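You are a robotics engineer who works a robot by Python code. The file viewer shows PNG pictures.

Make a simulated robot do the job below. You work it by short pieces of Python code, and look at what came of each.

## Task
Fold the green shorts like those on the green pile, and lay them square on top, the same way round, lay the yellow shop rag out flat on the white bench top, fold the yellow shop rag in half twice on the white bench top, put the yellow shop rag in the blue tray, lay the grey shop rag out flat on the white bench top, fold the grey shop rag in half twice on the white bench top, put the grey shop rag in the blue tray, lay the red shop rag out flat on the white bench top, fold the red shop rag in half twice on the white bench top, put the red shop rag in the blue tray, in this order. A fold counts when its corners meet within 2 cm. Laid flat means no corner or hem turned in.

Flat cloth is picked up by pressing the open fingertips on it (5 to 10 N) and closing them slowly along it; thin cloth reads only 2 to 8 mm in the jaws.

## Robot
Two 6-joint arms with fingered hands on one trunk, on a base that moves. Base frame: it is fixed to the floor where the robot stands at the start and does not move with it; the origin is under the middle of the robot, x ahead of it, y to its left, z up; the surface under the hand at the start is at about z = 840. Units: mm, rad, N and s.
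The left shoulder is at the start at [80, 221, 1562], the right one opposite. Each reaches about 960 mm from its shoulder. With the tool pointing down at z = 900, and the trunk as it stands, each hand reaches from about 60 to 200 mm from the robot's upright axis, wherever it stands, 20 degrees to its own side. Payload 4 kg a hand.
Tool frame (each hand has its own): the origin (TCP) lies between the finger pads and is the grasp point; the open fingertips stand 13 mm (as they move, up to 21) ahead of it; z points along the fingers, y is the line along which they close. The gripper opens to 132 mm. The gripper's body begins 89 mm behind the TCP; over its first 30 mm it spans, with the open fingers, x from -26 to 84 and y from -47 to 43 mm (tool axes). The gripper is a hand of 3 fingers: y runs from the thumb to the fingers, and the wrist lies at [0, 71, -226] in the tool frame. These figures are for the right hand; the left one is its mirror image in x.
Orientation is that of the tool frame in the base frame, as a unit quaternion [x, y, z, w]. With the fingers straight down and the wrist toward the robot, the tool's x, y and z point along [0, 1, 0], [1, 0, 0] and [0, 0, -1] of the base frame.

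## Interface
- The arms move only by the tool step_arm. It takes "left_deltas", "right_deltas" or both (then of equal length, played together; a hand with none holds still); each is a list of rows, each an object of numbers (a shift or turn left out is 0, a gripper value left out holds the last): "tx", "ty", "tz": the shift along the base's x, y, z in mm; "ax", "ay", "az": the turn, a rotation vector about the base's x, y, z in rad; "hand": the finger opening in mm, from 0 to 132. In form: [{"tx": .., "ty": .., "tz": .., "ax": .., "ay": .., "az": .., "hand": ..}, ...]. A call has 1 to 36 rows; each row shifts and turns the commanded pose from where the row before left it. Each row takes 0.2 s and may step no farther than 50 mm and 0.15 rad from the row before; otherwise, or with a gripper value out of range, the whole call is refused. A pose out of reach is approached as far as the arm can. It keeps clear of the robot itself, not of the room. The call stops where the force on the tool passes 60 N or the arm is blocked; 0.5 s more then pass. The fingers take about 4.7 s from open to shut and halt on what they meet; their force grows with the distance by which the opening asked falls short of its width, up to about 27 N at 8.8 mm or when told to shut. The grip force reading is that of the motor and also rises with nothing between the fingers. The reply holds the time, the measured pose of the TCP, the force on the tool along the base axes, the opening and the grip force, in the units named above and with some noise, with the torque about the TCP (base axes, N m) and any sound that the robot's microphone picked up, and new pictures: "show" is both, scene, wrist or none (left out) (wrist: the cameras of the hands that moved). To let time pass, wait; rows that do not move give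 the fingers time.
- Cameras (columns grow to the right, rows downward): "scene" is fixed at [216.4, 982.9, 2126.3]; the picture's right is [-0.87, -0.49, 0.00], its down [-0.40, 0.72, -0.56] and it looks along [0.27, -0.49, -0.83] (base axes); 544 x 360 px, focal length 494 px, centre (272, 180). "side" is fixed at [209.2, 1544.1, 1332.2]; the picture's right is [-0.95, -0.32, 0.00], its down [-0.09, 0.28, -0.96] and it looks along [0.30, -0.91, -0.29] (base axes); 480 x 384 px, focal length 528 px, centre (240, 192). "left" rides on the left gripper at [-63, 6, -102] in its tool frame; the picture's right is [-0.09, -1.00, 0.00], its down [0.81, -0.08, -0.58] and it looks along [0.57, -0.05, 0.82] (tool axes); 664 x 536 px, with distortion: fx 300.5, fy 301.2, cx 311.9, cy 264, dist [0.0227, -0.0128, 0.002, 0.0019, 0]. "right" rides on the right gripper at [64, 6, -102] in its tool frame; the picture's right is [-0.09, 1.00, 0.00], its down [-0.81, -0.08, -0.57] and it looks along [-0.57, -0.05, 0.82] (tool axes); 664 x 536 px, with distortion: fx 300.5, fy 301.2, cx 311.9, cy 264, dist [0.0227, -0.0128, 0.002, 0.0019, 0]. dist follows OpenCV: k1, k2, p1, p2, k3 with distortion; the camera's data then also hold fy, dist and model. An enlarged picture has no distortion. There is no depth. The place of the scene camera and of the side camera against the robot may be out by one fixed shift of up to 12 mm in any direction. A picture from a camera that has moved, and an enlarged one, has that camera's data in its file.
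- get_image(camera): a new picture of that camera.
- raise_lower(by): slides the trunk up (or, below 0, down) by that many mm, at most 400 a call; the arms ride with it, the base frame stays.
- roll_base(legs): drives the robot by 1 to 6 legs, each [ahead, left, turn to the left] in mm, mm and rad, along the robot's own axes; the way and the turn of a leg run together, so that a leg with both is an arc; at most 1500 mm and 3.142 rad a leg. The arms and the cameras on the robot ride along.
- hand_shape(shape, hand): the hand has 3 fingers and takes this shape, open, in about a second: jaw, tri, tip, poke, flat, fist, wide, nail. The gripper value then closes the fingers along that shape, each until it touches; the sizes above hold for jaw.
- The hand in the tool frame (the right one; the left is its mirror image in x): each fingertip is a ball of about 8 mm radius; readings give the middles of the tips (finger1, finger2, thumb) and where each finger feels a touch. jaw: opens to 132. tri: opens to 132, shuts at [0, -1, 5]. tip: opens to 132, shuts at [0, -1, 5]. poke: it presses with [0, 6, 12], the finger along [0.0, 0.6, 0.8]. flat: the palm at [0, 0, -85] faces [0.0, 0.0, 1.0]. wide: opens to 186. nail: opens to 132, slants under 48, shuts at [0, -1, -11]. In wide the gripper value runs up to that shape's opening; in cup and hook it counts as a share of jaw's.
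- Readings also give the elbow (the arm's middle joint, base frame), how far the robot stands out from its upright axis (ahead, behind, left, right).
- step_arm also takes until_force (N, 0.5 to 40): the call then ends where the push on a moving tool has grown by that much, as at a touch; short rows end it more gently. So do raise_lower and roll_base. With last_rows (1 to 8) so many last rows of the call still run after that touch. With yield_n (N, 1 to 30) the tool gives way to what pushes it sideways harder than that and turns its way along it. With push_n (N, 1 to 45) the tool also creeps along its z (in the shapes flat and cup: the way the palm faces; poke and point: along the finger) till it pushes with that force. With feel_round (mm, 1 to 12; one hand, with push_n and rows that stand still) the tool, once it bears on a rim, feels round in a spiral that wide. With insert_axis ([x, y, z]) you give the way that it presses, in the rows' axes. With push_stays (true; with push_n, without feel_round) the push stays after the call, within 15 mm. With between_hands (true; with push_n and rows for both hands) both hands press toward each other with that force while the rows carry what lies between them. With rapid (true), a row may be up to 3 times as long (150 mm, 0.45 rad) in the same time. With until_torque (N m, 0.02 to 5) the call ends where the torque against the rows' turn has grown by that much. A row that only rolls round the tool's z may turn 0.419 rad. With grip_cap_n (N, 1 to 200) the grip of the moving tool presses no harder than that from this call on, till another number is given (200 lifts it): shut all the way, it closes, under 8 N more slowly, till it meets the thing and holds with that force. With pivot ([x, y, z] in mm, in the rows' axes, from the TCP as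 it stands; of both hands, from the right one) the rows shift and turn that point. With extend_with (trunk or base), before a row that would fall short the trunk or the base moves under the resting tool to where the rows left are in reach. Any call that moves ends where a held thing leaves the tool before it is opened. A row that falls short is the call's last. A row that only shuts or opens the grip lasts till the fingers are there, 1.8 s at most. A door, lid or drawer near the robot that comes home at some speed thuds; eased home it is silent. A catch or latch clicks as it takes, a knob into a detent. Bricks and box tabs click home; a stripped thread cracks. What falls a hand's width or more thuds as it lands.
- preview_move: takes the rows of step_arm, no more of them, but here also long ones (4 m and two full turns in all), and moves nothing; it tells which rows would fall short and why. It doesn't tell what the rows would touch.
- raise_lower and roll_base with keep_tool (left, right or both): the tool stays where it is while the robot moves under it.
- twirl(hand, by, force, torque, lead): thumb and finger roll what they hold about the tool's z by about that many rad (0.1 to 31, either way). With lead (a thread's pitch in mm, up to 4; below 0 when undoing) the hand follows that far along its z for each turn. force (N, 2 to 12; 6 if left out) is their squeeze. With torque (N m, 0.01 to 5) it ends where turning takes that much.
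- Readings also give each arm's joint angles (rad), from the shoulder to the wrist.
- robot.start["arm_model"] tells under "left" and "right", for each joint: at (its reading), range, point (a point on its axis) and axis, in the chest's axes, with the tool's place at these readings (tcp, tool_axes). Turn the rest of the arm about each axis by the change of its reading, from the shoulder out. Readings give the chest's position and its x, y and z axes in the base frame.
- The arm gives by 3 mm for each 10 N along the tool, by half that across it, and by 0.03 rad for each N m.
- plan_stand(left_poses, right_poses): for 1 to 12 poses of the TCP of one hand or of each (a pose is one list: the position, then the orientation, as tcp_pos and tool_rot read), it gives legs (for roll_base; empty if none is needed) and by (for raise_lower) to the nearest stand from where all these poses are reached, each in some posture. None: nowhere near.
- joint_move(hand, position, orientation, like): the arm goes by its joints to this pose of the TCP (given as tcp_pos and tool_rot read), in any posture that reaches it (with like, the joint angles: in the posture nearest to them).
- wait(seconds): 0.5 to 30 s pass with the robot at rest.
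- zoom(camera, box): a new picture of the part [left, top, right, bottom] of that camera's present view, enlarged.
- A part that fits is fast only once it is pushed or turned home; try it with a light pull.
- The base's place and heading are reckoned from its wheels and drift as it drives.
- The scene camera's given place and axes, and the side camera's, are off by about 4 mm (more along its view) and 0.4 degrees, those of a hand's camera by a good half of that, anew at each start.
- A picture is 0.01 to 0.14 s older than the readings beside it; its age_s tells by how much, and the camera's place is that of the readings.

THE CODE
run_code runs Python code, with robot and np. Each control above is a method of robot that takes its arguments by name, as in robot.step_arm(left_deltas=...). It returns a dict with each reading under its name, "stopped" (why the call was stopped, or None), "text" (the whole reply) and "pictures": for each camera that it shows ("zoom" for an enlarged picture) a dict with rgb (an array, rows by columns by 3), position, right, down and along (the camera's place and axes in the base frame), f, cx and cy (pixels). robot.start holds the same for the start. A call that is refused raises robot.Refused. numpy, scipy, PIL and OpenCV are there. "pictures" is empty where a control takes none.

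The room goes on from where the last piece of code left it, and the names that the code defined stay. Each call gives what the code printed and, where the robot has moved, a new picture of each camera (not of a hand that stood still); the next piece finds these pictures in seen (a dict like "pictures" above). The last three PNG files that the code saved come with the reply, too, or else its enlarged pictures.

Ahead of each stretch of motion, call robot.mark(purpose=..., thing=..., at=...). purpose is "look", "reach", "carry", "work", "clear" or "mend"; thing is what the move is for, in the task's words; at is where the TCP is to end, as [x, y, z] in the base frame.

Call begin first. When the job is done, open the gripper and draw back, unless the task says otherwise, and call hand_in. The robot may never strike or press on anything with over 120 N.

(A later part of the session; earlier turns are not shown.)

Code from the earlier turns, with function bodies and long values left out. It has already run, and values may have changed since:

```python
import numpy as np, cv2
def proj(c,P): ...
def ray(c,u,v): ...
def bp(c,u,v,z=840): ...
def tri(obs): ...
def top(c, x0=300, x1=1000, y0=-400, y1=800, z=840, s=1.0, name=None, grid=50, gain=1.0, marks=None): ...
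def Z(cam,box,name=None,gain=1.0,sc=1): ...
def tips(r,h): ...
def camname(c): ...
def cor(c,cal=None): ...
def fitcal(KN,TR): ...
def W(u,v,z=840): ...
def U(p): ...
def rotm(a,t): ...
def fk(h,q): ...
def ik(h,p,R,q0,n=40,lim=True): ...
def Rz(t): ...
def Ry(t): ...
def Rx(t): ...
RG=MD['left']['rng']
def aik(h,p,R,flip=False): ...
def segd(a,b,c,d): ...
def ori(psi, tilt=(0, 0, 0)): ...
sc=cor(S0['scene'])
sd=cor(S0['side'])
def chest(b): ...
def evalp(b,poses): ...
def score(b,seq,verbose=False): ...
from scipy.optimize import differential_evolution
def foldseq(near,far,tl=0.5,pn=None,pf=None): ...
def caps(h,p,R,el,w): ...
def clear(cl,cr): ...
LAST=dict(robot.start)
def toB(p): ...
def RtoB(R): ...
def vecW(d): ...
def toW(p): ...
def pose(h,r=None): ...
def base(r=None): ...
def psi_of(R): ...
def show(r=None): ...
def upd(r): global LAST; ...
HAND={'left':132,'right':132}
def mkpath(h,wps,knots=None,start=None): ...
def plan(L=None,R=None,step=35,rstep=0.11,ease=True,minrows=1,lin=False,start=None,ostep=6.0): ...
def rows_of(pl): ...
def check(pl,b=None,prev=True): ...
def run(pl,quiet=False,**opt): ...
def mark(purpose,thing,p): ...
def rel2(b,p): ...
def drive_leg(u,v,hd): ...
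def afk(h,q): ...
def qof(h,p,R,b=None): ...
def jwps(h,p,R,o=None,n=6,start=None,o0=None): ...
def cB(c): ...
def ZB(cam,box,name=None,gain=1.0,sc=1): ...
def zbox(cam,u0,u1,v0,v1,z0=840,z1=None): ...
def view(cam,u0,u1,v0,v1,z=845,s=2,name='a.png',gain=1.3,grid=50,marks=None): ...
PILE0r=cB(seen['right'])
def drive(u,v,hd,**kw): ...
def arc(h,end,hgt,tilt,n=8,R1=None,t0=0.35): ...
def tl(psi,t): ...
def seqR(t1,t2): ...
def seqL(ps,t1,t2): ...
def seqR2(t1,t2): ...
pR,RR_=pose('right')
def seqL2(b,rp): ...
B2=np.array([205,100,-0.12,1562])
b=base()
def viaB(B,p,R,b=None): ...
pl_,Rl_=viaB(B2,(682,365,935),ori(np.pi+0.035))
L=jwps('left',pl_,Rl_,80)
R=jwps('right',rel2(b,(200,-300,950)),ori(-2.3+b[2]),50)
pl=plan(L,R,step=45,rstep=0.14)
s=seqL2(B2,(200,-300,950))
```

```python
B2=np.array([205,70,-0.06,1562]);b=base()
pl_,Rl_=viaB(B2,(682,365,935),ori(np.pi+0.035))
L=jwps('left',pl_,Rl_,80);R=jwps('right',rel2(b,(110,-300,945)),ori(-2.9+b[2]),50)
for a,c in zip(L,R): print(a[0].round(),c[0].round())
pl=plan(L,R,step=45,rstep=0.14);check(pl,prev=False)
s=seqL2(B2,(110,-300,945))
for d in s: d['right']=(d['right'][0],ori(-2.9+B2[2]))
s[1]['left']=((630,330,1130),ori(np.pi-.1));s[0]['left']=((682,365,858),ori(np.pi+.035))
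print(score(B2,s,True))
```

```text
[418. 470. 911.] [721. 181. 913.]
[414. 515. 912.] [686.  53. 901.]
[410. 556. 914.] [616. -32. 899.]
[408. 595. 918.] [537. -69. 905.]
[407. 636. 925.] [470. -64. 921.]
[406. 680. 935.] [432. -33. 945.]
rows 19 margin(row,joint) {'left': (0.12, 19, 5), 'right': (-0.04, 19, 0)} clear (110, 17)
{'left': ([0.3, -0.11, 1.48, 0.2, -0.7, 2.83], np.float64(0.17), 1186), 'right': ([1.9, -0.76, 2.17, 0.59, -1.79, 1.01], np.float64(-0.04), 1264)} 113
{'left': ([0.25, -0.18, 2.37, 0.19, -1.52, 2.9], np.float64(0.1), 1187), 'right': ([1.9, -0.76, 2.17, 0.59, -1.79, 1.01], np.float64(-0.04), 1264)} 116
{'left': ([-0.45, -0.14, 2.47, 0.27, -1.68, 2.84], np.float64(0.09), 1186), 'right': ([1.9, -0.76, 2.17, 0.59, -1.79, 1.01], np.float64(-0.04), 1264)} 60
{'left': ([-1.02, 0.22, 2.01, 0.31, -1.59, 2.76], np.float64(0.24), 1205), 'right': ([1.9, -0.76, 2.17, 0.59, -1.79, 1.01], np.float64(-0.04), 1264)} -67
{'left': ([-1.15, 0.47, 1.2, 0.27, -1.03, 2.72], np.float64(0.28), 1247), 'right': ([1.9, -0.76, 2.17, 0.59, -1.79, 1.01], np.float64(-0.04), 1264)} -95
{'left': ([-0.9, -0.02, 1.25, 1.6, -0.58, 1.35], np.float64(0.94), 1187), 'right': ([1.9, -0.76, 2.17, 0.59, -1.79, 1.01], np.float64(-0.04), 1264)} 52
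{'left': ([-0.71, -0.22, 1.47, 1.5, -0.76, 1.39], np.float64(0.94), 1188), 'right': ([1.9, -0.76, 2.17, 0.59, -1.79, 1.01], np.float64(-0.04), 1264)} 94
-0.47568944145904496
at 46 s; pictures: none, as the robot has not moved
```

```python
def parkscore(x,verbose=False):
    B=np.array([x[0],x[1],x[2],1562]);rp=(x[3],x[4],x[5]);s=seqL2(B,rp)
    for d in s: d['right']=(d['right'][0],ori(x[6]+B[2]))
    s[1]['left']=((630,330,1130),ori(np.pi-.1));s[0]['left']=((682,365,858),ori(np.pi+.035))
    sc_=score(B,s,verbose)
    c,Rc=chest(B);p,R=s[0]['right'];pl_=Rc.T@(p-c);q,m,el,w=aik('right',pl_,Rc.T@R)
    cs=caps('right',pl_,Rc.T@R,el,w);pts=np.array([np.r_[c+Rc@k[i],k[2]] for k in cs for i in(0,1)])
    low=pts[pts[:,2]<1150]
    a=(385-(low[:,0]+low[:,3]).max())/200;w_=((pts[:,1]-pts[:,3]).min()+400)/200
    if verbose: print(a,w_,p)
    return min(sc_,a,w_)
r_=differential_evolution(lambda x:-parkscore(x),[(120,225),(40,200),(-0.6,0.2),(100,400),(-400,0),(900,1000),(-2.9,-1.2)],seed=1,maxiter=40,popsize=10,polish=False)
print(r_.x.round(2),parkscore(r_.x,True))
```

```text
{'left': ([0.52, 0.07, 1.29, 0.28, -0.7, 2.7], np.float64(0.3), 1191), 'right': ([0.71, -0.92, 2.23, 0.69, -1.47, 1.29], np.float64(0.23), 1304)} 257
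{'left': ([0.5, -0.01, 2.2, 0.25, -1.53, 2.82], np.float64(0.18), 1187), 'right': ([0.71, -0.92, 2.23, 0.69, -1.47, 1.29], np.float64(0.23), 1304)} 241
{'left': ([-0.08, -0.05, 2.39, 0.41, -1.73, 2.68], np.float64(0.18), 1186), 'right': ([0.71, -0.92, 2.23, 0.69, -1.47, 1.29], np.float64(0.23), 1304)} 227
{'left': ([-0.7, 0.2, 2.04, 0.41, -1.65, 2.64], np.float64(0.36), 1203), 'right': ([0.71, -0.92, 2.23, 0.69, -1.47, 1.29], np.float64(0.23), 1304)} 199
{'left': ([-0.88, 0.41, 1.29, 0.35, -1.09, 2.59], np.float64(0.41), 1235), 'right': ([0.71, -0.92, 2.23, 0.69, -1.47, 1.29], np.float64(0.23), 1304)} 157
{'left': ([-0.55, -0.02, 1.24, 1.53, -0.78, 1.35], np.float64(0.94), 1187), 'right': ([0.71, -0.92, 2.23, 0.69, -1.47, 1.29], np.float64(0.23), 1304)} 182
{'left': ([-0.32, -0.18, 1.43, 1.44, -1.0, 1.37], np.float64(0.98), 1187), 'right': ([0.71, -0.92, 2.23, 0.69, -1.47, 1.29], np.float64(0.23), 1304)} 212
0.4588660317783871 0.5933985852411147 [ 225.77741773 -178.40081241  955.23921741]
[ 120.64   40.03   -0.21  147.65 -192.27  955.24   -2.13] 0.17858652476170223
at 46 s; pictures: none, as the robot has not moved
```

```python
B2=np.array([135,60,-0.2,1562]);b=base()
print(parkscore([135,60,-0.2,160,-195,955,-2.13]))
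pl_,Rl_=viaB(B2,(682,365,935),ori(np.pi+0.035))
L=jwps('left',pl_,Rl_,80);R=jwps('right',rel2(b,(160,-195,955)),ori(-2.13+b[2]),50)
for a,c in zip(L,R): print(a[0].round(),c[0].round())
pl=plan(L,R,step=45,rstep=0.14);check(pl,prev=False)
print(proj(sc,W(390,750,935)))
# spray bottle and cart, from the side picture
for z in(700,800,900): print(z,U(bp(sd,325,378,z)),U(bp(sd,80,368,z)))
print(U(bp(sc,165,335,800)),U(bp(sc,165,335,600)))
```

```text
0.13761126681878189
[423. 481. 911.] [672. 258. 911.]
[421. 538. 911.] [631. 193. 898.]
[415. 593. 913.] [581. 142. 897.]
[406. 647. 917.] [526. 107. 907.]
[393. 703. 924.] [471.  87. 926.]
[377. 761. 935.] [420.  82. 955.]
rows 19 margin(row,joint) {'left': (0.16, 19, 5), 'right': (0.26, 19, 1)} clear (169, 0)
[321.3879346  435.68841337]
700 [485.4 576.6 700. ] [961.9 581.2 700. ]
800 [501.8 713.8 800. ] [903.  717.5 800. ]
900 [518.2 850.9 900. ] [844.2 854.  900. ]
[833.1 601.4 800. ] [889.9 556.3 600. ]
at 46 s; pictures: none, as the robot has not moved
```

```python
mark('reach','green shorts',(682,365,858))
r=run(pl,quiet=True)
print(r['stopped'])
if not r['stopped']: r=drive(*B2[:3])
```

```text
None
t 51.6 stopped None base [ 135.72   56.29   -0.19 1562.  ]
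left [618.8 250.2 915.5] psi 2.38 z [-0.13  0.14 -0.98] F [ 0.2  2.1 -7.2] open 72.5 grip 0.1 q [ 0.22 -0.1   1.69  0.37 -1.23  2.28]
right [ 379.  -226.3  901.5] psi -2.3 z [-0.03 -0.03 -1.  ] F [-3.1  0.4  0.7] open 58.9 grip 0.2 q [ 0.33 -0.48  1.92  0.67 -1.35  1.65]
at 52 s; pictures: scene, right, left, side
```

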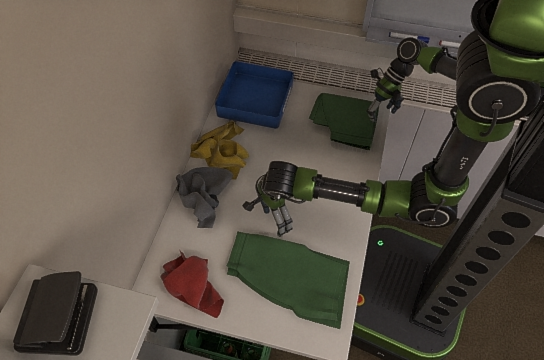

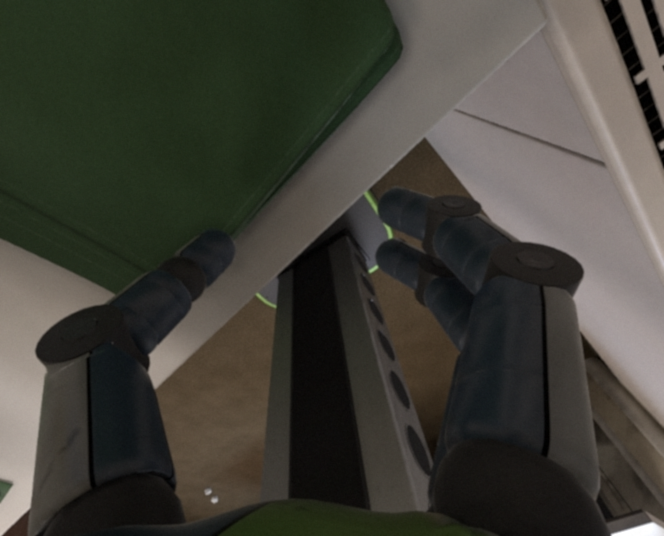

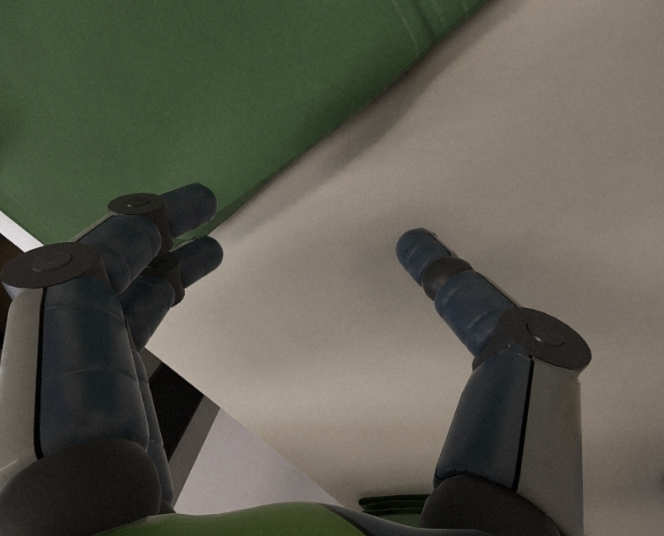

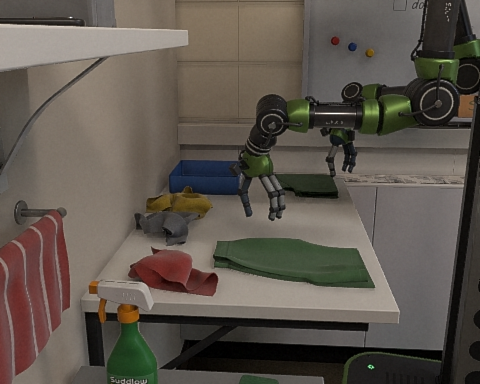

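```python
def run(pl,quiet=False,**opt):
    kw=rows_of(pl);N=len(next(iter(kw.values())))
    nch=int(np.ceil(N/36));sz=int(np.ceil(N/nch));bad=False
    for i in range(0,N,sz):
        r=upd(robot.step_arm(**{k:v[i:i+sz] for k,v in kw.items()},**opt))
        j=min(i+sz,N)
        bad=bool(r['stopped']) or any(np.linalg.norm(pose(h)[0]-pl[h][0][j])>8 for h in pl)
        if bad: break
    for h in pl: HAND[h]=float(pl[h][2][-1]) if not bad or pl[h][2][-1]==pl[h][2][0] else LAST[h+'_opening']
    r['bad']=bad
    if bad: print('DID NOT ARRIVE')
    if bad or not quiet: show()
    return r
HAND['left']=72.5;HAND['right']=58.9
cr=cB(seen['right']);print('bench corner',bp(cr,546,24,840),'was',bp(PILE0r,455,150,840), 'edge',bp(cr,160,385,840),bp(cr,426,137,840))
cl=cB(seen['left']);print('spine',bp(cl,490,0,846),bp(cl,215,228,846),'edge',bp(cl,150,350,840),bp(cl,340,502,840))
b=base()
L=jwps('left',(682,365,905),ori(np.pi+0.035),80,n=3);R=jwps('right',rel2(b,(190,-215,955)),ori(-2.13+b[2]),50,n=3)
pl=plan(L,R,step=45,rstep=0.14);check(pl)
```

```text
bench corner [ 353.5 -350.9  840. ] was [ 359.  -351.9  840. ] edge [354.8  -4.9 840. ] [ 353.1 -288.4  840. ]
spine [716.1 277.6 846. ] [534.2 275.4 846. ] edge [357.9 220.8 840. ] [ 355.5 -119.6  840. ]
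rows 8 margin(row,joint) {'left': (0.2, 8, 5), 'right': (0.36, 8, 2)} clear (269, 8)
right hand would fall short: row 1, 2, 3, 4, 5, 6, 7, 8 (row 1: the arm would meet the robot's body; short by 5.0 mm and 0.0 rad; the last pose is in reach with the trunk moved by -750.0 mm; with extend_with the robot looks for a place from which the rows are in reach)
left fingertips at the last pose, as now bent (base frame): [[528.0, 524.0, 901.0], [535.0, 501.0, 901.0], [618.0, 538.0, 902.0]]
right fingertips at the last pose, as now bent (base frame): [[316.0, -152.0, 950.0], [295.0, -140.0, 950.0], [342.0, -79.0, 951.0]]
at 52 s; pictures: scene, side
```

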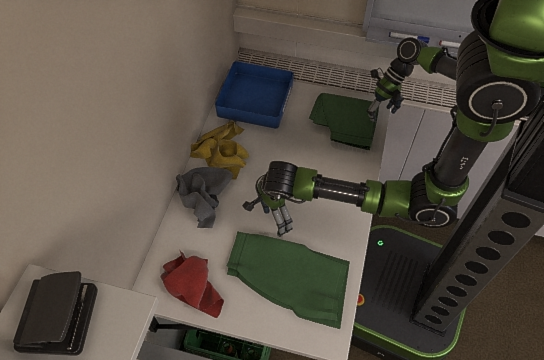

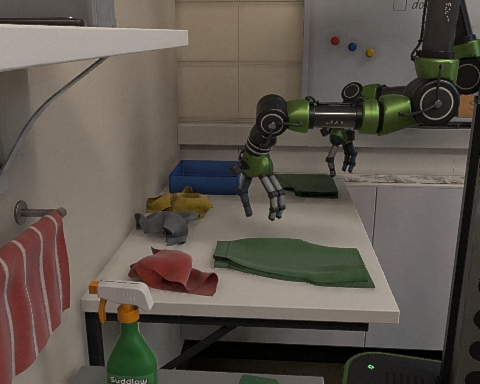

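```python
def evalp(b,poses):
    c,Rc=chest(b);out={};cs={}
    for h,(p,R) in poses.items():
        pl=Rc.T@(np.array(p,float)-c);Rl=Rc.T@R
        q,mar,el,w=aik(h,pl,Rl);cs[h]=caps(h,pl,Rl,el,w)
        dcol=min(np.hypot(max(0,x[0]+78),max(0,abs(x[1])-117))-66 for x in(el,w))
        out[h]=(q,min(mar.min(),dcol/150),el[2]+c[2])
    cl=clear(cs['left'],cs['right']) if len(cs)==2 else 999
    return out,cl
def check(pl,b=None,prev=True):
    b=base() if b is None else b
    N=len(next(iter(pl.values()))[0]);mm={h:(9,0,0) for h in pl};mc=(999,0)
    for i in range(N):
        poses={h:((pl[h][0][i],pl[h][1][i].as_matrix()) if h in pl else pose(h)) for h in('left','right')}
        o,cl=evalp(b,poses)
        for h in pl:
            q=o[h][0];m=np.minimum(q-RG[:,0],RG[:,1]-q)
            if o[h][1]<mm[h][0]: mm[h]=(round(float(o[h][1]),2),i,int(m.argmin()))
        if cl<mc[0]: mc=(round(cl),i)
    print('rows',N-1,'margin(row,joint)',mm,'clear',mc)
    if prev:
        kw=rows_of(pl);t=robot.preview_move(**{k:v[:36] for k,v in kw.items()})['text']
        print('\n'.join(l for l in t.split('\n') if 'fingertips' not in l));return 'every row is in reach' in t
L=[((670,340,925),ori(np.pi-0.15),80),((682,365,900),ori(np.pi+0.035),80),((682,365,875),ori(np.pi+0.035),80)]
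R=[(rel2(b,(260,-175,940)),ori(-2.1+b[2]),50),(rel2(b,(210,-140,955)),ori(-2.1+b[2])),(rel2(b,(175,-130,960)),ori(-2.1+b[2]))]
pl=plan(L,R,step=40,rstep=0.14);ok=check(pl)
print(parkscore([b[0],b[1],b[2],175,-130,960,-2.1],True))
```

```text
rows 10 margin(row,joint) {'left': (0.2, 8, 5), 'right': (-0.02, 3, 2)} clear (270, 10)
every row is in reach
{'left': ([0.48, 0.02, 1.35, 0.25, -0.7, 2.76], np.float64(0.24), 1189), 'right': ([-0.44, -0.86, 2.24, 0.51, -0.84, 2.3], np.float64(0.3), 1287)} 272
{'left': ([0.45, -0.05, 2.25, 0.22, -1.53, 2.86], np.float64(0.14), 1186), 'right': ([-0.44, -0.86, 2.24, 0.51, -0.84, 2.3], np.float64(0.3), 1287)} 263
{'left': ([-0.17, -0.07, 2.4, 0.36, -1.71, 2.73], np.float64(0.16), 1186), 'right': ([-0.44, -0.86, 2.24, 0.51, -0.84, 2.3], np.float64(0.3), 1287)} 254
{'left': ([-0.77, 0.22, 2.02, 0.38, -1.62, 2.67], np.float64(0.33), 1205), 'right': ([-0.44, -0.86, 2.24, 0.51, -0.84, 2.3], np.float64(0.3), 1287)} 136
{'left': ([-0.93, 0.45, 1.24, 0.33, -1.07, 2.62], np.float64(0.38), 1241), 'right': ([-0.44, -0.86, 2.24, 0.51, -0.84, 2.3], np.float64(0.3), 1287)} 92
{'left': ([-0.62, -0.01, 1.23, 1.55, -0.72, 1.35], np.float64(0.89), 1187), 'right': ([-0.44, -0.86, 2.24, 0.51, -0.84, 2.3], np.float64(0.3), 1287)} 105
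{'left': ([-0.41, -0.18, 1.44, 1.46, -0.93, 1.38], np.float64(0.7), 1187), 'right': ([-0.44, -0.86, 2.24, 0.51, -0.84, 2.3], np.float64(0.3), 1287)} 140
0.16617800613672246 0.46844637302740694 [ 282.47634544 -104.91892515  960.        ]
0.1444056818023154
at 52 s; pictures: scene, side
```

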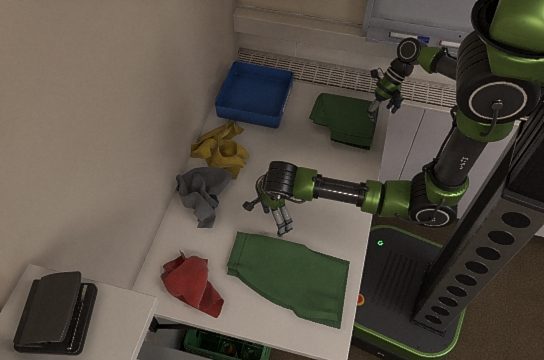

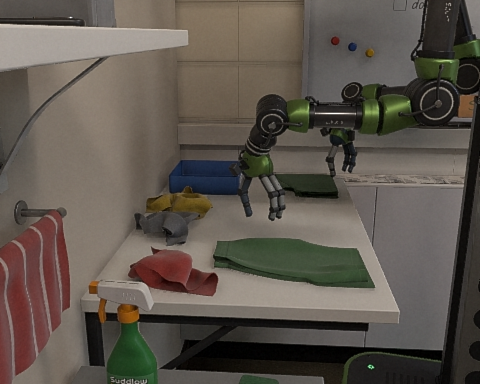

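```python
mark('reach','green shorts',(682,365,858))
r=run(pl)
cl=cB(seen['left']) if False else cB(robot.get_image(camera='left')['pictures']['left'])
def tipsB(h):
    p,R=pose(h);return p+np.array(LAST[h+'_fingertips'])@R.T
print(tipsB('left').round(1))
top(cl,600,760,260,460,z=846,s=4,name='a.png',gain=1.5,grid=20,marks=tipsB('left'))
```

```text
t 55.0 stopped None base [ 134.31   55.21   -0.19 1562.  ]
left [681.7 364.1 875.5] psi -3.11 z [-0. -0. -1.] F [ 1.2  2.9 -9. ] open 79.4 grip 0.0 q [ 0.48  0.    1.43  0.24 -0.76  2.78]
right [ 282.1 -105.8  959.1] psi -2.3 z [-0. -0. -1.] F [-3.1 -0.2  1. ] open 50.6 grip 0.2 q [-0.47 -0.86  2.24  0.49 -0.82  2.34]
  | left joints allow a turn about the tool's z of: [5.934, 0.0]
  | right joints allow a turn about the tool's z of: [0.0, -1.571]
[[634.2 374.1 869.6]
 [634.  350.8 870.7]
 [731.9 366.1 871.4]]
at 55 s; pictures: scene, right, left, side, a.png
```

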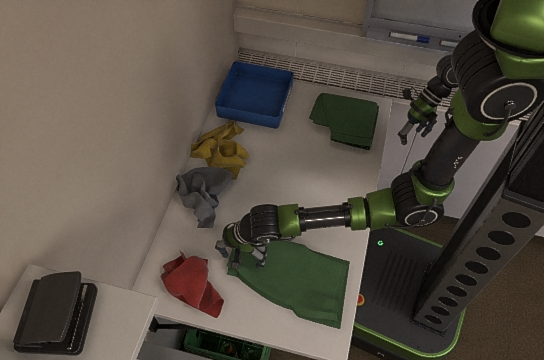

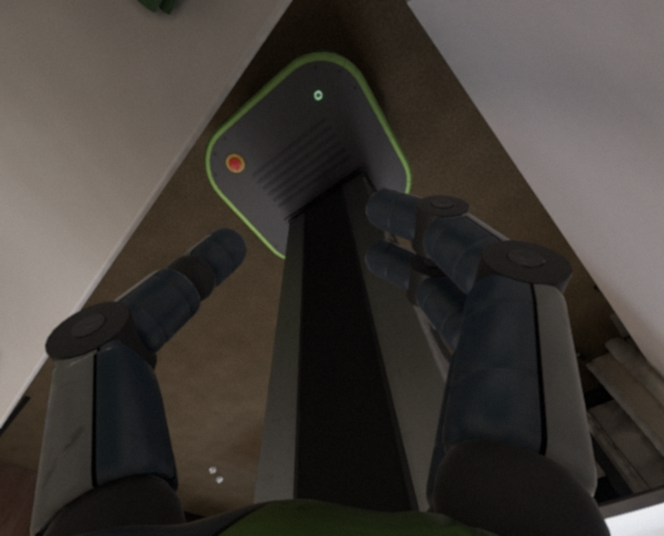

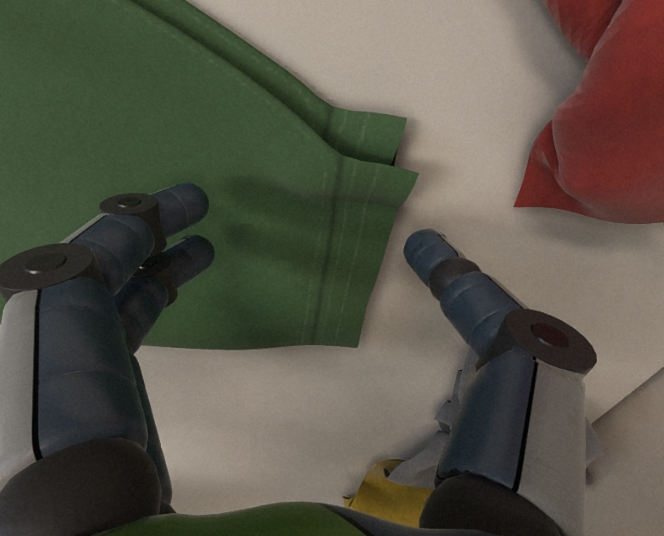

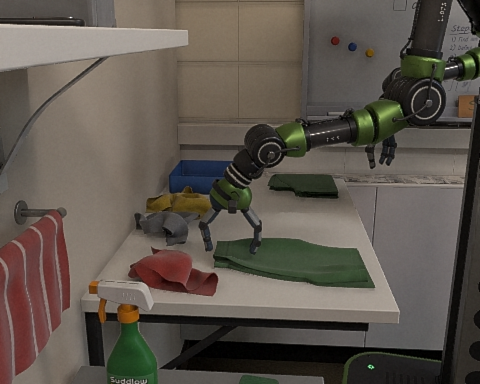

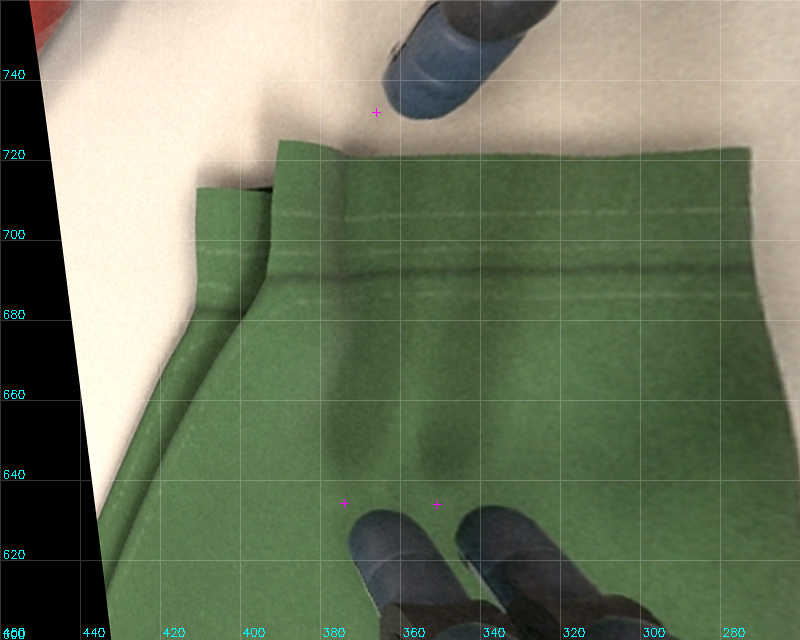

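```python
Rg=ori(np.pi+0.035,(0,0.06,0))
pl=plan(L=[((681,364,862),Rg),((681,364,854),Rg)],step=8,ease=False)
r=run(pl)
rows=[{'hand':h} for h in(74,68,62,56,50,44,38,32,26,20)]
r=upd(robot.step_arm(left_deltas=rows,grip_cap_n=9));show();HAND['left']=20
Z('left',[170,130,470,370],'a.png',1.6,1.3);za=ZB('side',zbox('side',560,780,260,440,840,930),'b.png',1.5,2)
```

```text
t 56.1 stopped None base [ 133.28   54.85   -0.19 1562.1 ]
left [681.1 363.9 856.3] psi -3.11 z [-0.05  0.   -1.  ] F [ 0.5  3.8 -4.7] open 79.4 grip 0.1 q [ 0.47  0.04  1.33  0.2  -0.75  2.8 ]
right [ 281.4 -106.   959.1] psi -2.3 z [-0. -0. -1.] F [-3.2  0.4  0.9] open 50.6 grip 0.2 q [-0.47 -0.86  2.24  0.49 -0.82  2.34]
  | left_touch: [-, -, [2.8, -53.8, 12.6]]
  | left joints allow a turn about the tool's z of: [5.934, 0.0]
t 58.9 stopped None base [ 133.72   54.94   -0.19 1562.  ]
left [680.3 363.7 855.5] psi -3.1 z [-0.06  0.01 -1.  ] F [-1.2  2.8 -5.1] open 21.2 grip 7.3 q [ 0.47  0.05  1.33  0.2  -0.76  2.8 ]
right [ 281.7 -106.   959.2] psi -2.3 z [-0. -0. -1.] F [-2.9 -0.1  0.9] open 50.6 grip 0.0 q [-0.47 -0.86  2.24  0.49 -0.82  2.34]
  | left joints allow a turn about the tool's z of: [5.934, 0.0]
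at 59 s; pictures: scene, left, side, a.png, b.png
```

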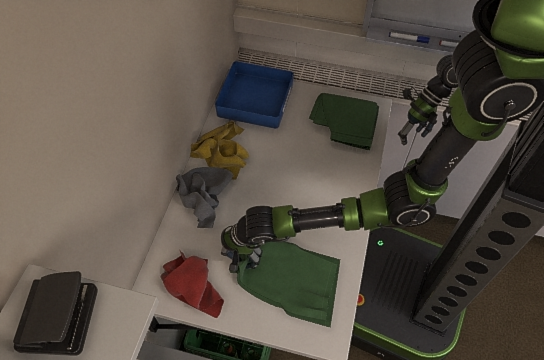

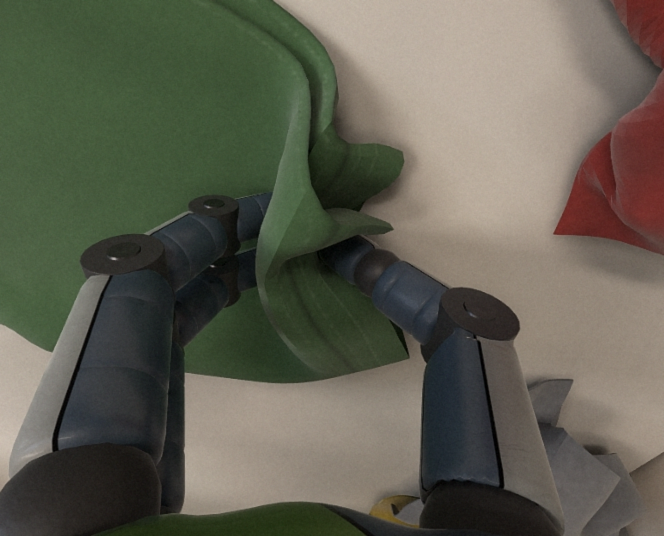

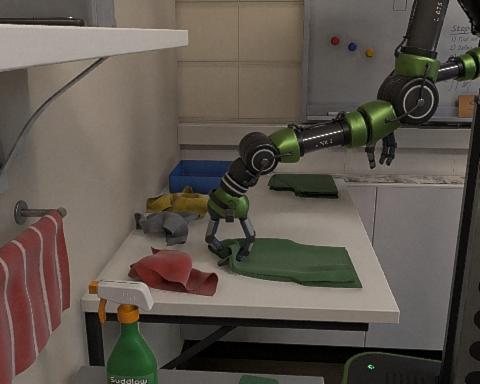

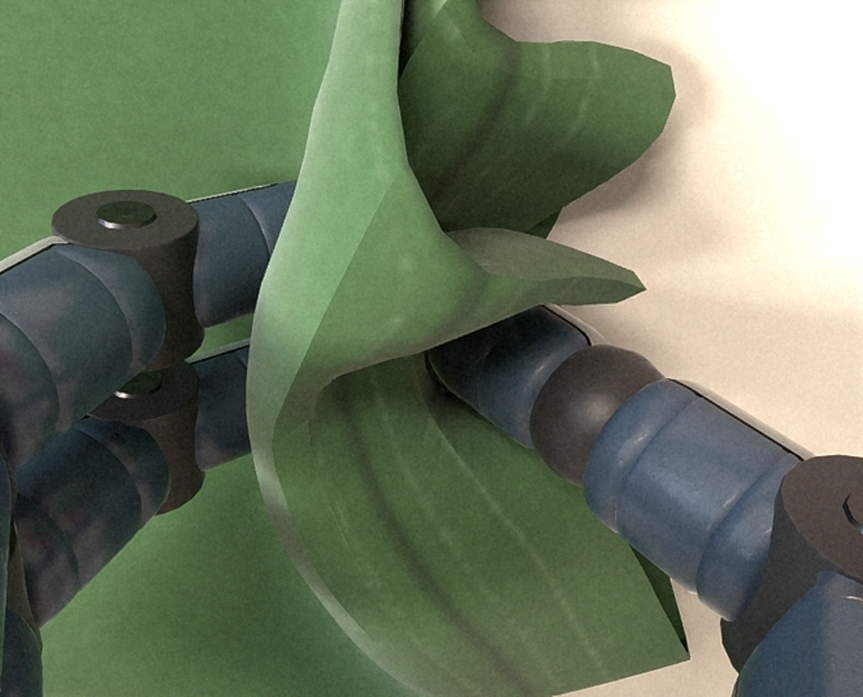

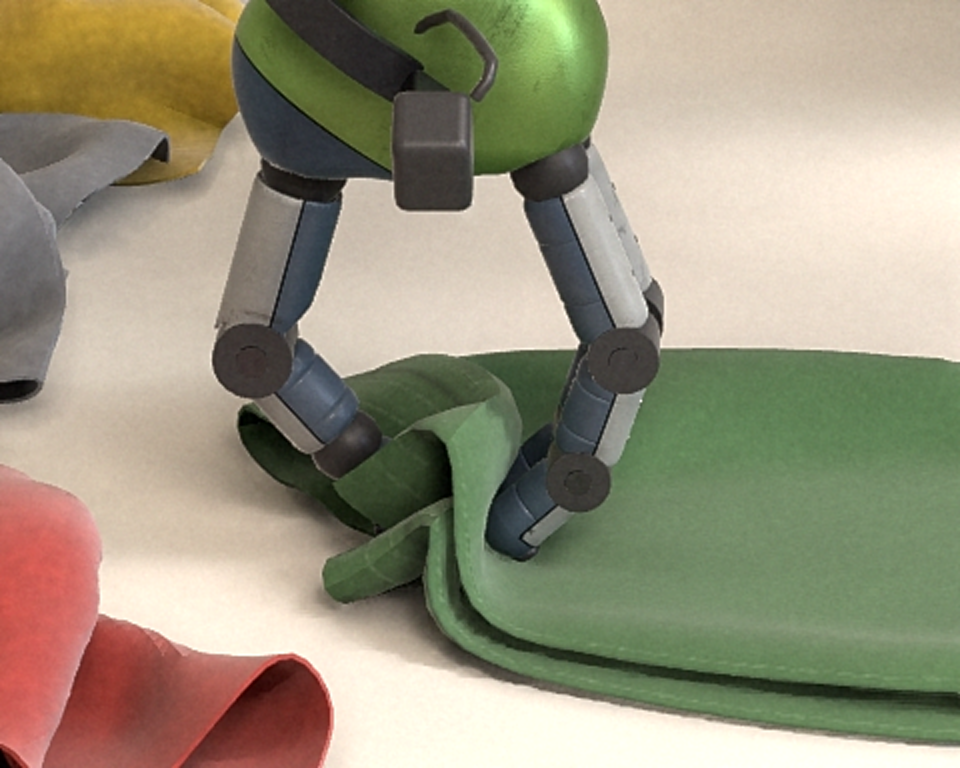

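```python
r=upd(robot.step_arm(left_deltas=[{'hand':14},{'hand':0}],grip_cap_n=9));show();HAND['left']=0
print(r['left_fingertips'])
Z('left',[170,130,470,370],'a.png',1.6,1.3);za=ZB('side',zbox('side',560,780,260,440,840,930),'b.png',1.5,2)
```

```text
t 60.0 stopped None base [ 133.48   54.8    -0.19 1562.  ]
left [680.3 363.7 855.9] psi -3.1 z [-0.06  0.01 -1.  ] F [-1.1  3.  -4.2] open 15.4 grip 9.1 q [ 0.47  0.05  1.33  0.2  -0.76  2.8 ]
right [ 281.6 -106.1  959.2] psi -2.3 z [-0. -0. -1.] F [-3.4  0.6  1.6] open 50.6 grip 0.2 q [-0.47 -0.86  2.24  0.49 -0.82  2.34]
  | left joints allow a turn about the tool's z of: [5.934, 0.0]
[[-11.8, 15.0, 3.1], [12.3, 14.2, 3.5], [-0.5, -10.5, 2.0]]
at 60 s; pictures: scene, left, side, a.png, b.png
```

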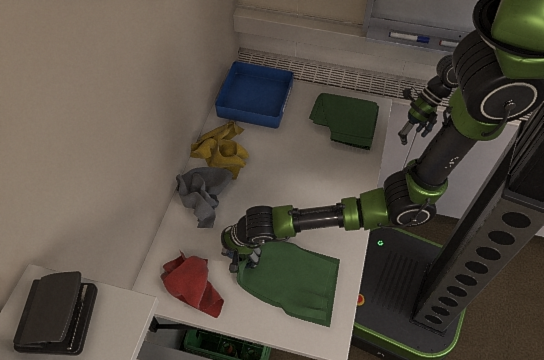

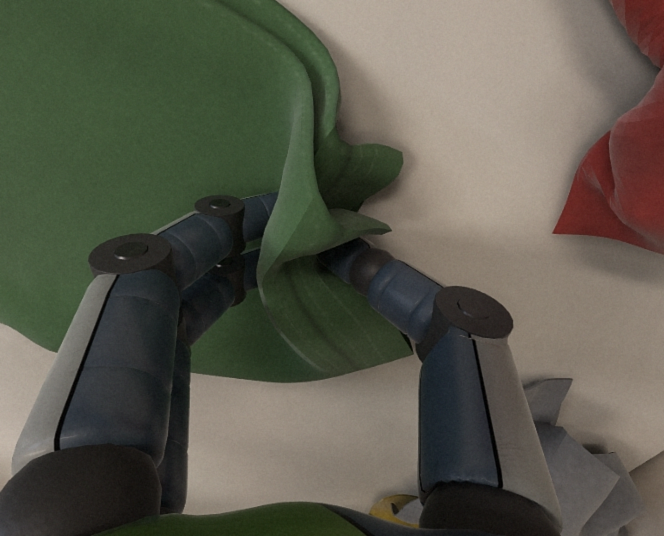

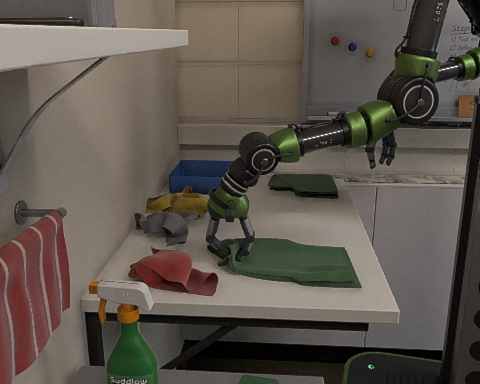

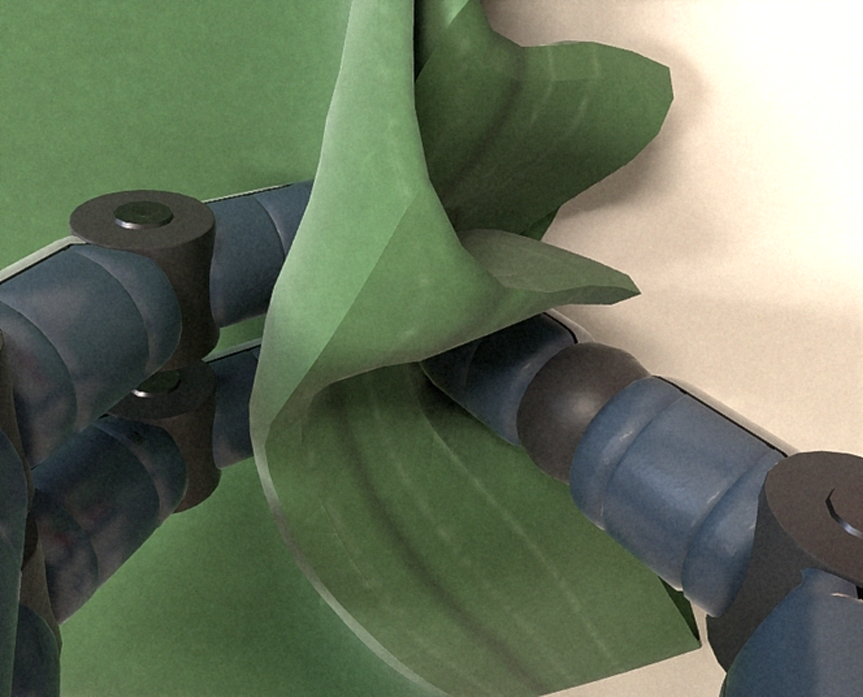

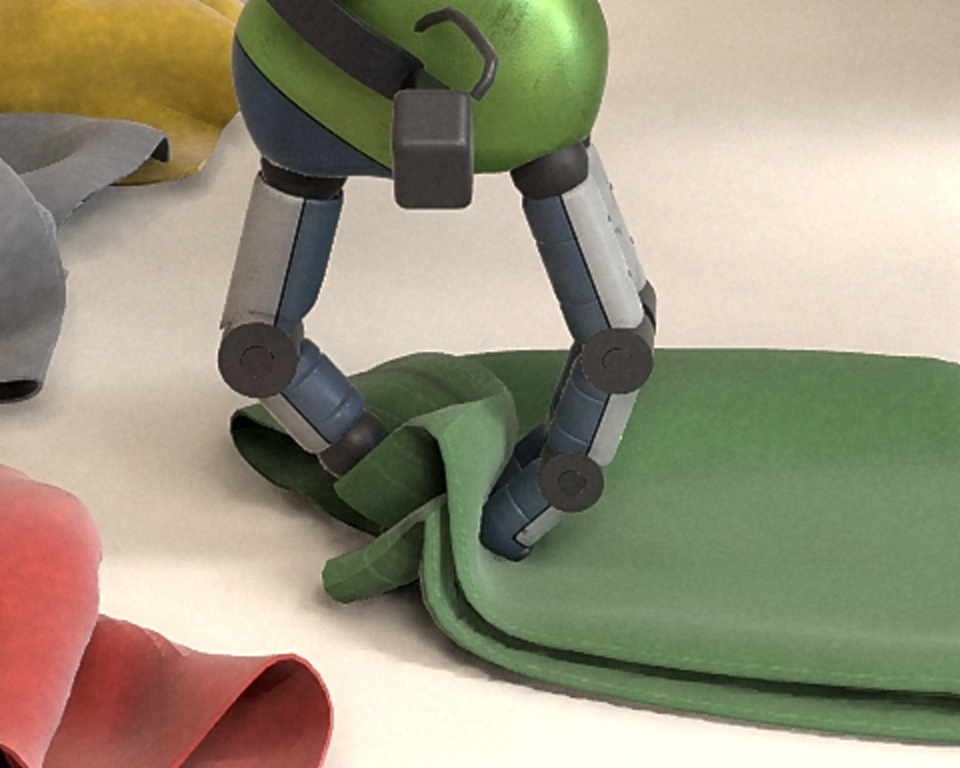

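```python
L=[((668,363,930),ori(np.pi+0.035)),((645,360,1030),ori(np.pi+0.03)),((625,335,1130),ori(np.pi-0.05)),((575,190,1165),ori(2.45)),((490,-10,1160),ori(np.pi/2+0.035))]
pl=plan(L,step=30,rstep=0.1);check(pl,prev=False)
mark('carry','green shorts',(487,-170,890))
r=run(pl)
za=ZB('side',zbox('side',340,700,-100,60,840,1250),'a.png',1.5,2)
zb=ZB('scene',zbox('scene',340,700,-330,60,840,1200),'b.png',1.5,2)
```

```text
rows 27 margin(row,joint) {'left': (0.12, 10, 5)} clear (165, 27)
t 66.4 stopped None base [ 133.93   54.16   -0.19 1562.  ]
left [ 490.2  -10.6 1158.2] psi 1.6 z [-0. -0. -1.] F [-0.4  2.4 -7.2] open 11.7 grip 9.5 q [-0.5  -0.04  2.34  0.52 -1.76  2.54]
right [ 281.9 -106.5  959. ] psi -2.3 z [-0. -0. -1.] F [-3.2  0.2  0.9] open 50.6 grip 0.1 q [-0.47 -0.86  2.24  0.49 -0.82  2.34]
  | left joints allow a turn about the tool's z of: [0.524, -0.524]
at 67 s; pictures: scene, left, side, a.png, b.png
```

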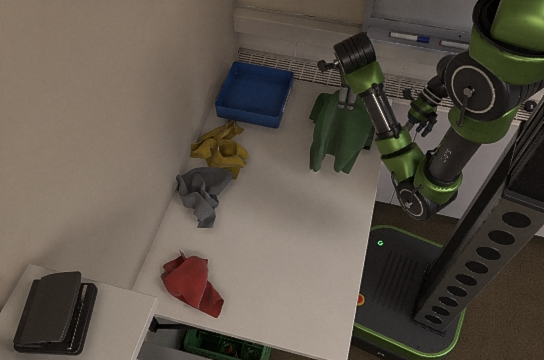

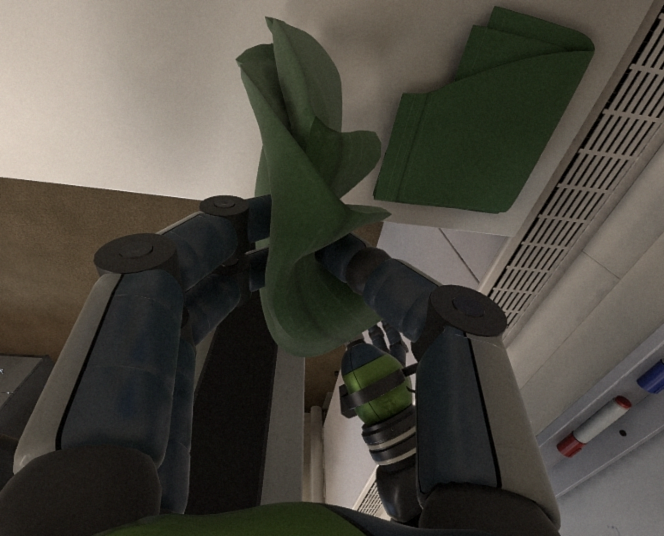

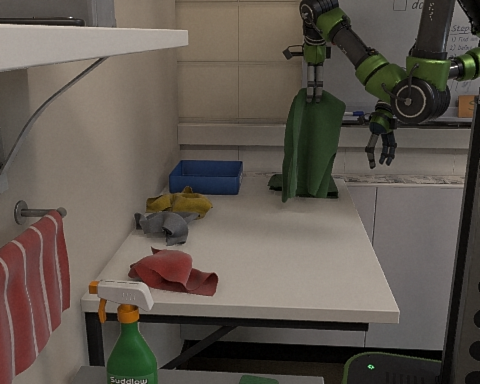

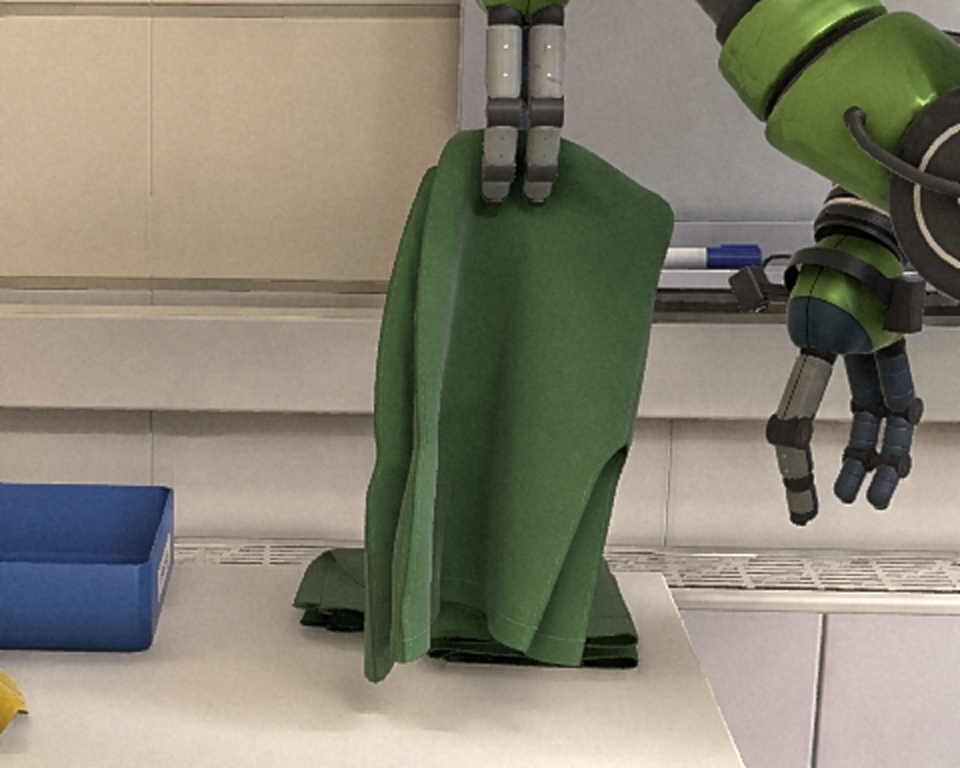

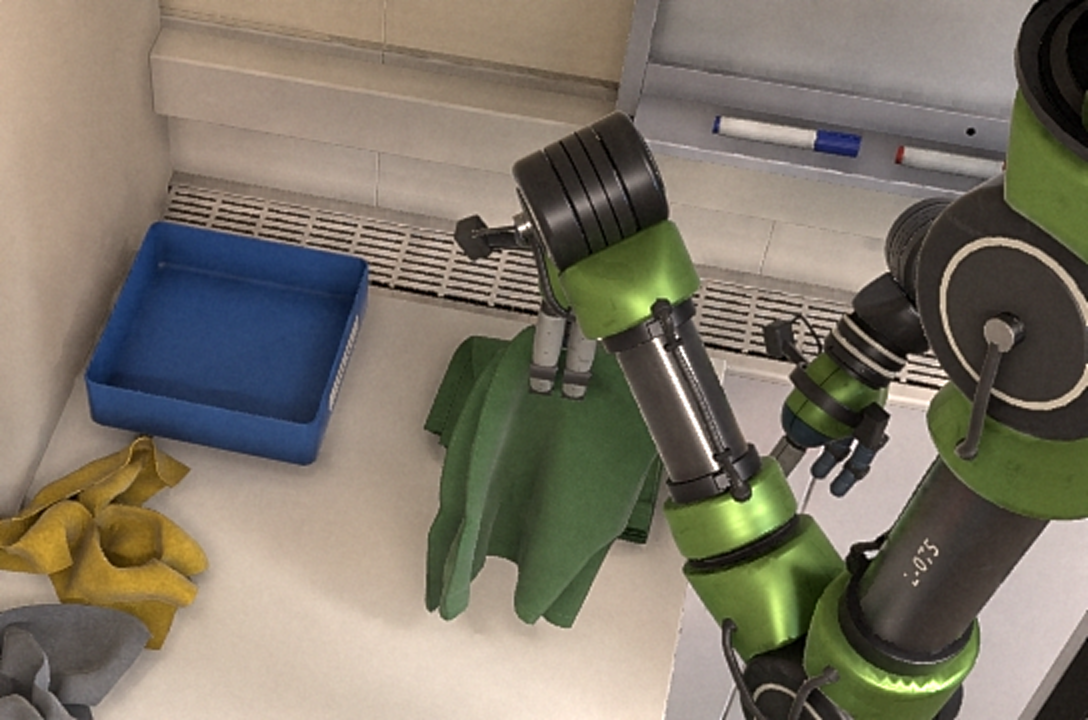

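```python
for n,a,b_ in(('inner bottom',(582,665),(570,627)),('outer bottom',(375,682),(432,610)),('inner top',(528,652),(537,624)),('outer top',(412,661),(452,618)),('mid',(470,605),(500,557)),('crotch',(628,447),(628,535))):
    print(n,tri([(za,a[0]/2,a[1]/2),(zb,b_[0]/2,b_[1]/2)]))
zl=ZB('left',[200,0,420,380],'a.png',1.6,1.6)
cl=cB(seen['left']);top(cl,340,680,-360,-60,z=864,s=3,name='b.png',gain=1.6)
```

```text
inner bottom (array([444.4,  25.7, 887.5]), [0.9, 0.9])
outer bottom (array([561.8,  28.3, 874.8]), [0.0, 0.0])
inner top (array([473.9,  36.1, 897.5]), [1.6, 1.6])
outer top (array([541.9,  45.2, 893.5]), [0.4, 0.4])
mid (array([510.6, -13.3, 911. ]), [3.9, 3.9])
crotch (array([ 420.3,   17.1, 1013.7]), [3.3, 3.3])
at 69 s; pictures: a.png, b.png
```

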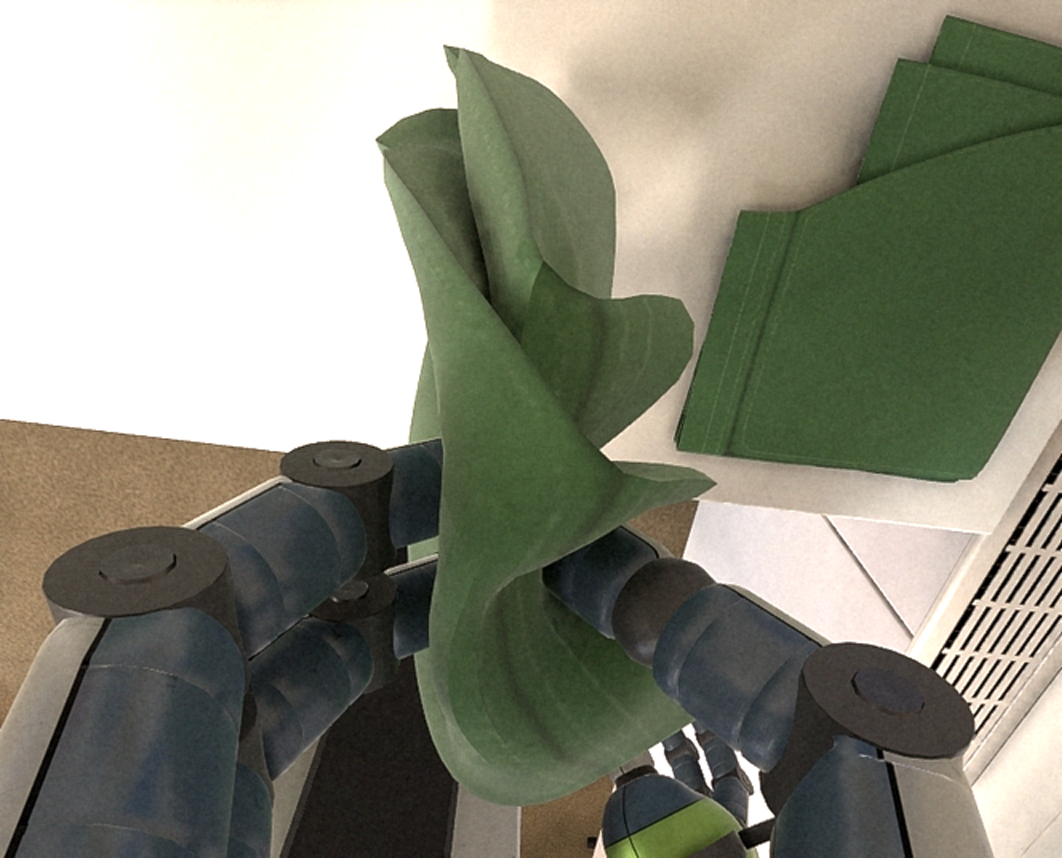

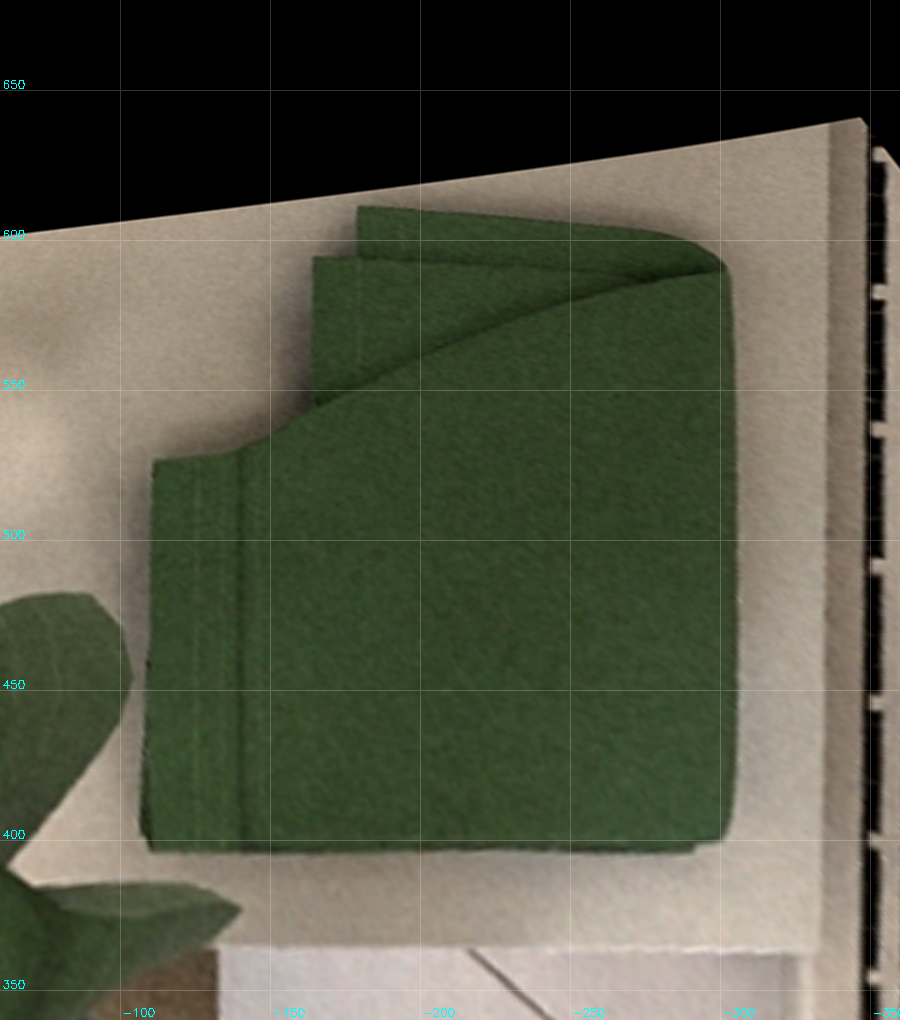

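```python
Rh=ori(np.pi/2+0.035)
pl=plan([((490,-22,1118),Rh),((490,-68,1045),Rh),((490,-125,985),Rh)],step=20);check(pl,prev=False)
r=run(pl)
za=ZB('side',zbox('side',340,700,-100,100,840,1050),'a.png',1.5,2)
zb=ZB('scene',zbox('scene',340,700,-330,100,840,1000),'b.png',1.5,2)
```

```text
rows 13 margin(row,joint) {'left': (0.25, 0, 2)} clear (100, 13)
t 73.3 stopped None base [ 133.93   53.75   -0.19 1562.  ]
left [ 490.3 -124.6  984.2] psi 1.61 z [ 0.01  0.   -1.  ] F [-1.1  2.7 -5.4] open 11.5 grip 8.6 q [-0.74  0.01  1.73  0.4  -1.17  2.49]
right [ 281.8 -106.7  958.9] psi -2.3 z [-0. -0. -1.] F [-3.5  0.2  1. ] open 50.6 grip 0.0 q [-0.47 -0.86  2.24  0.49 -0.82  2.34]
  | left joints allow a turn about the tool's z of: [1.396, -0.349]
at 73 s; pictures: scene, left, side, a.png, b.png
```

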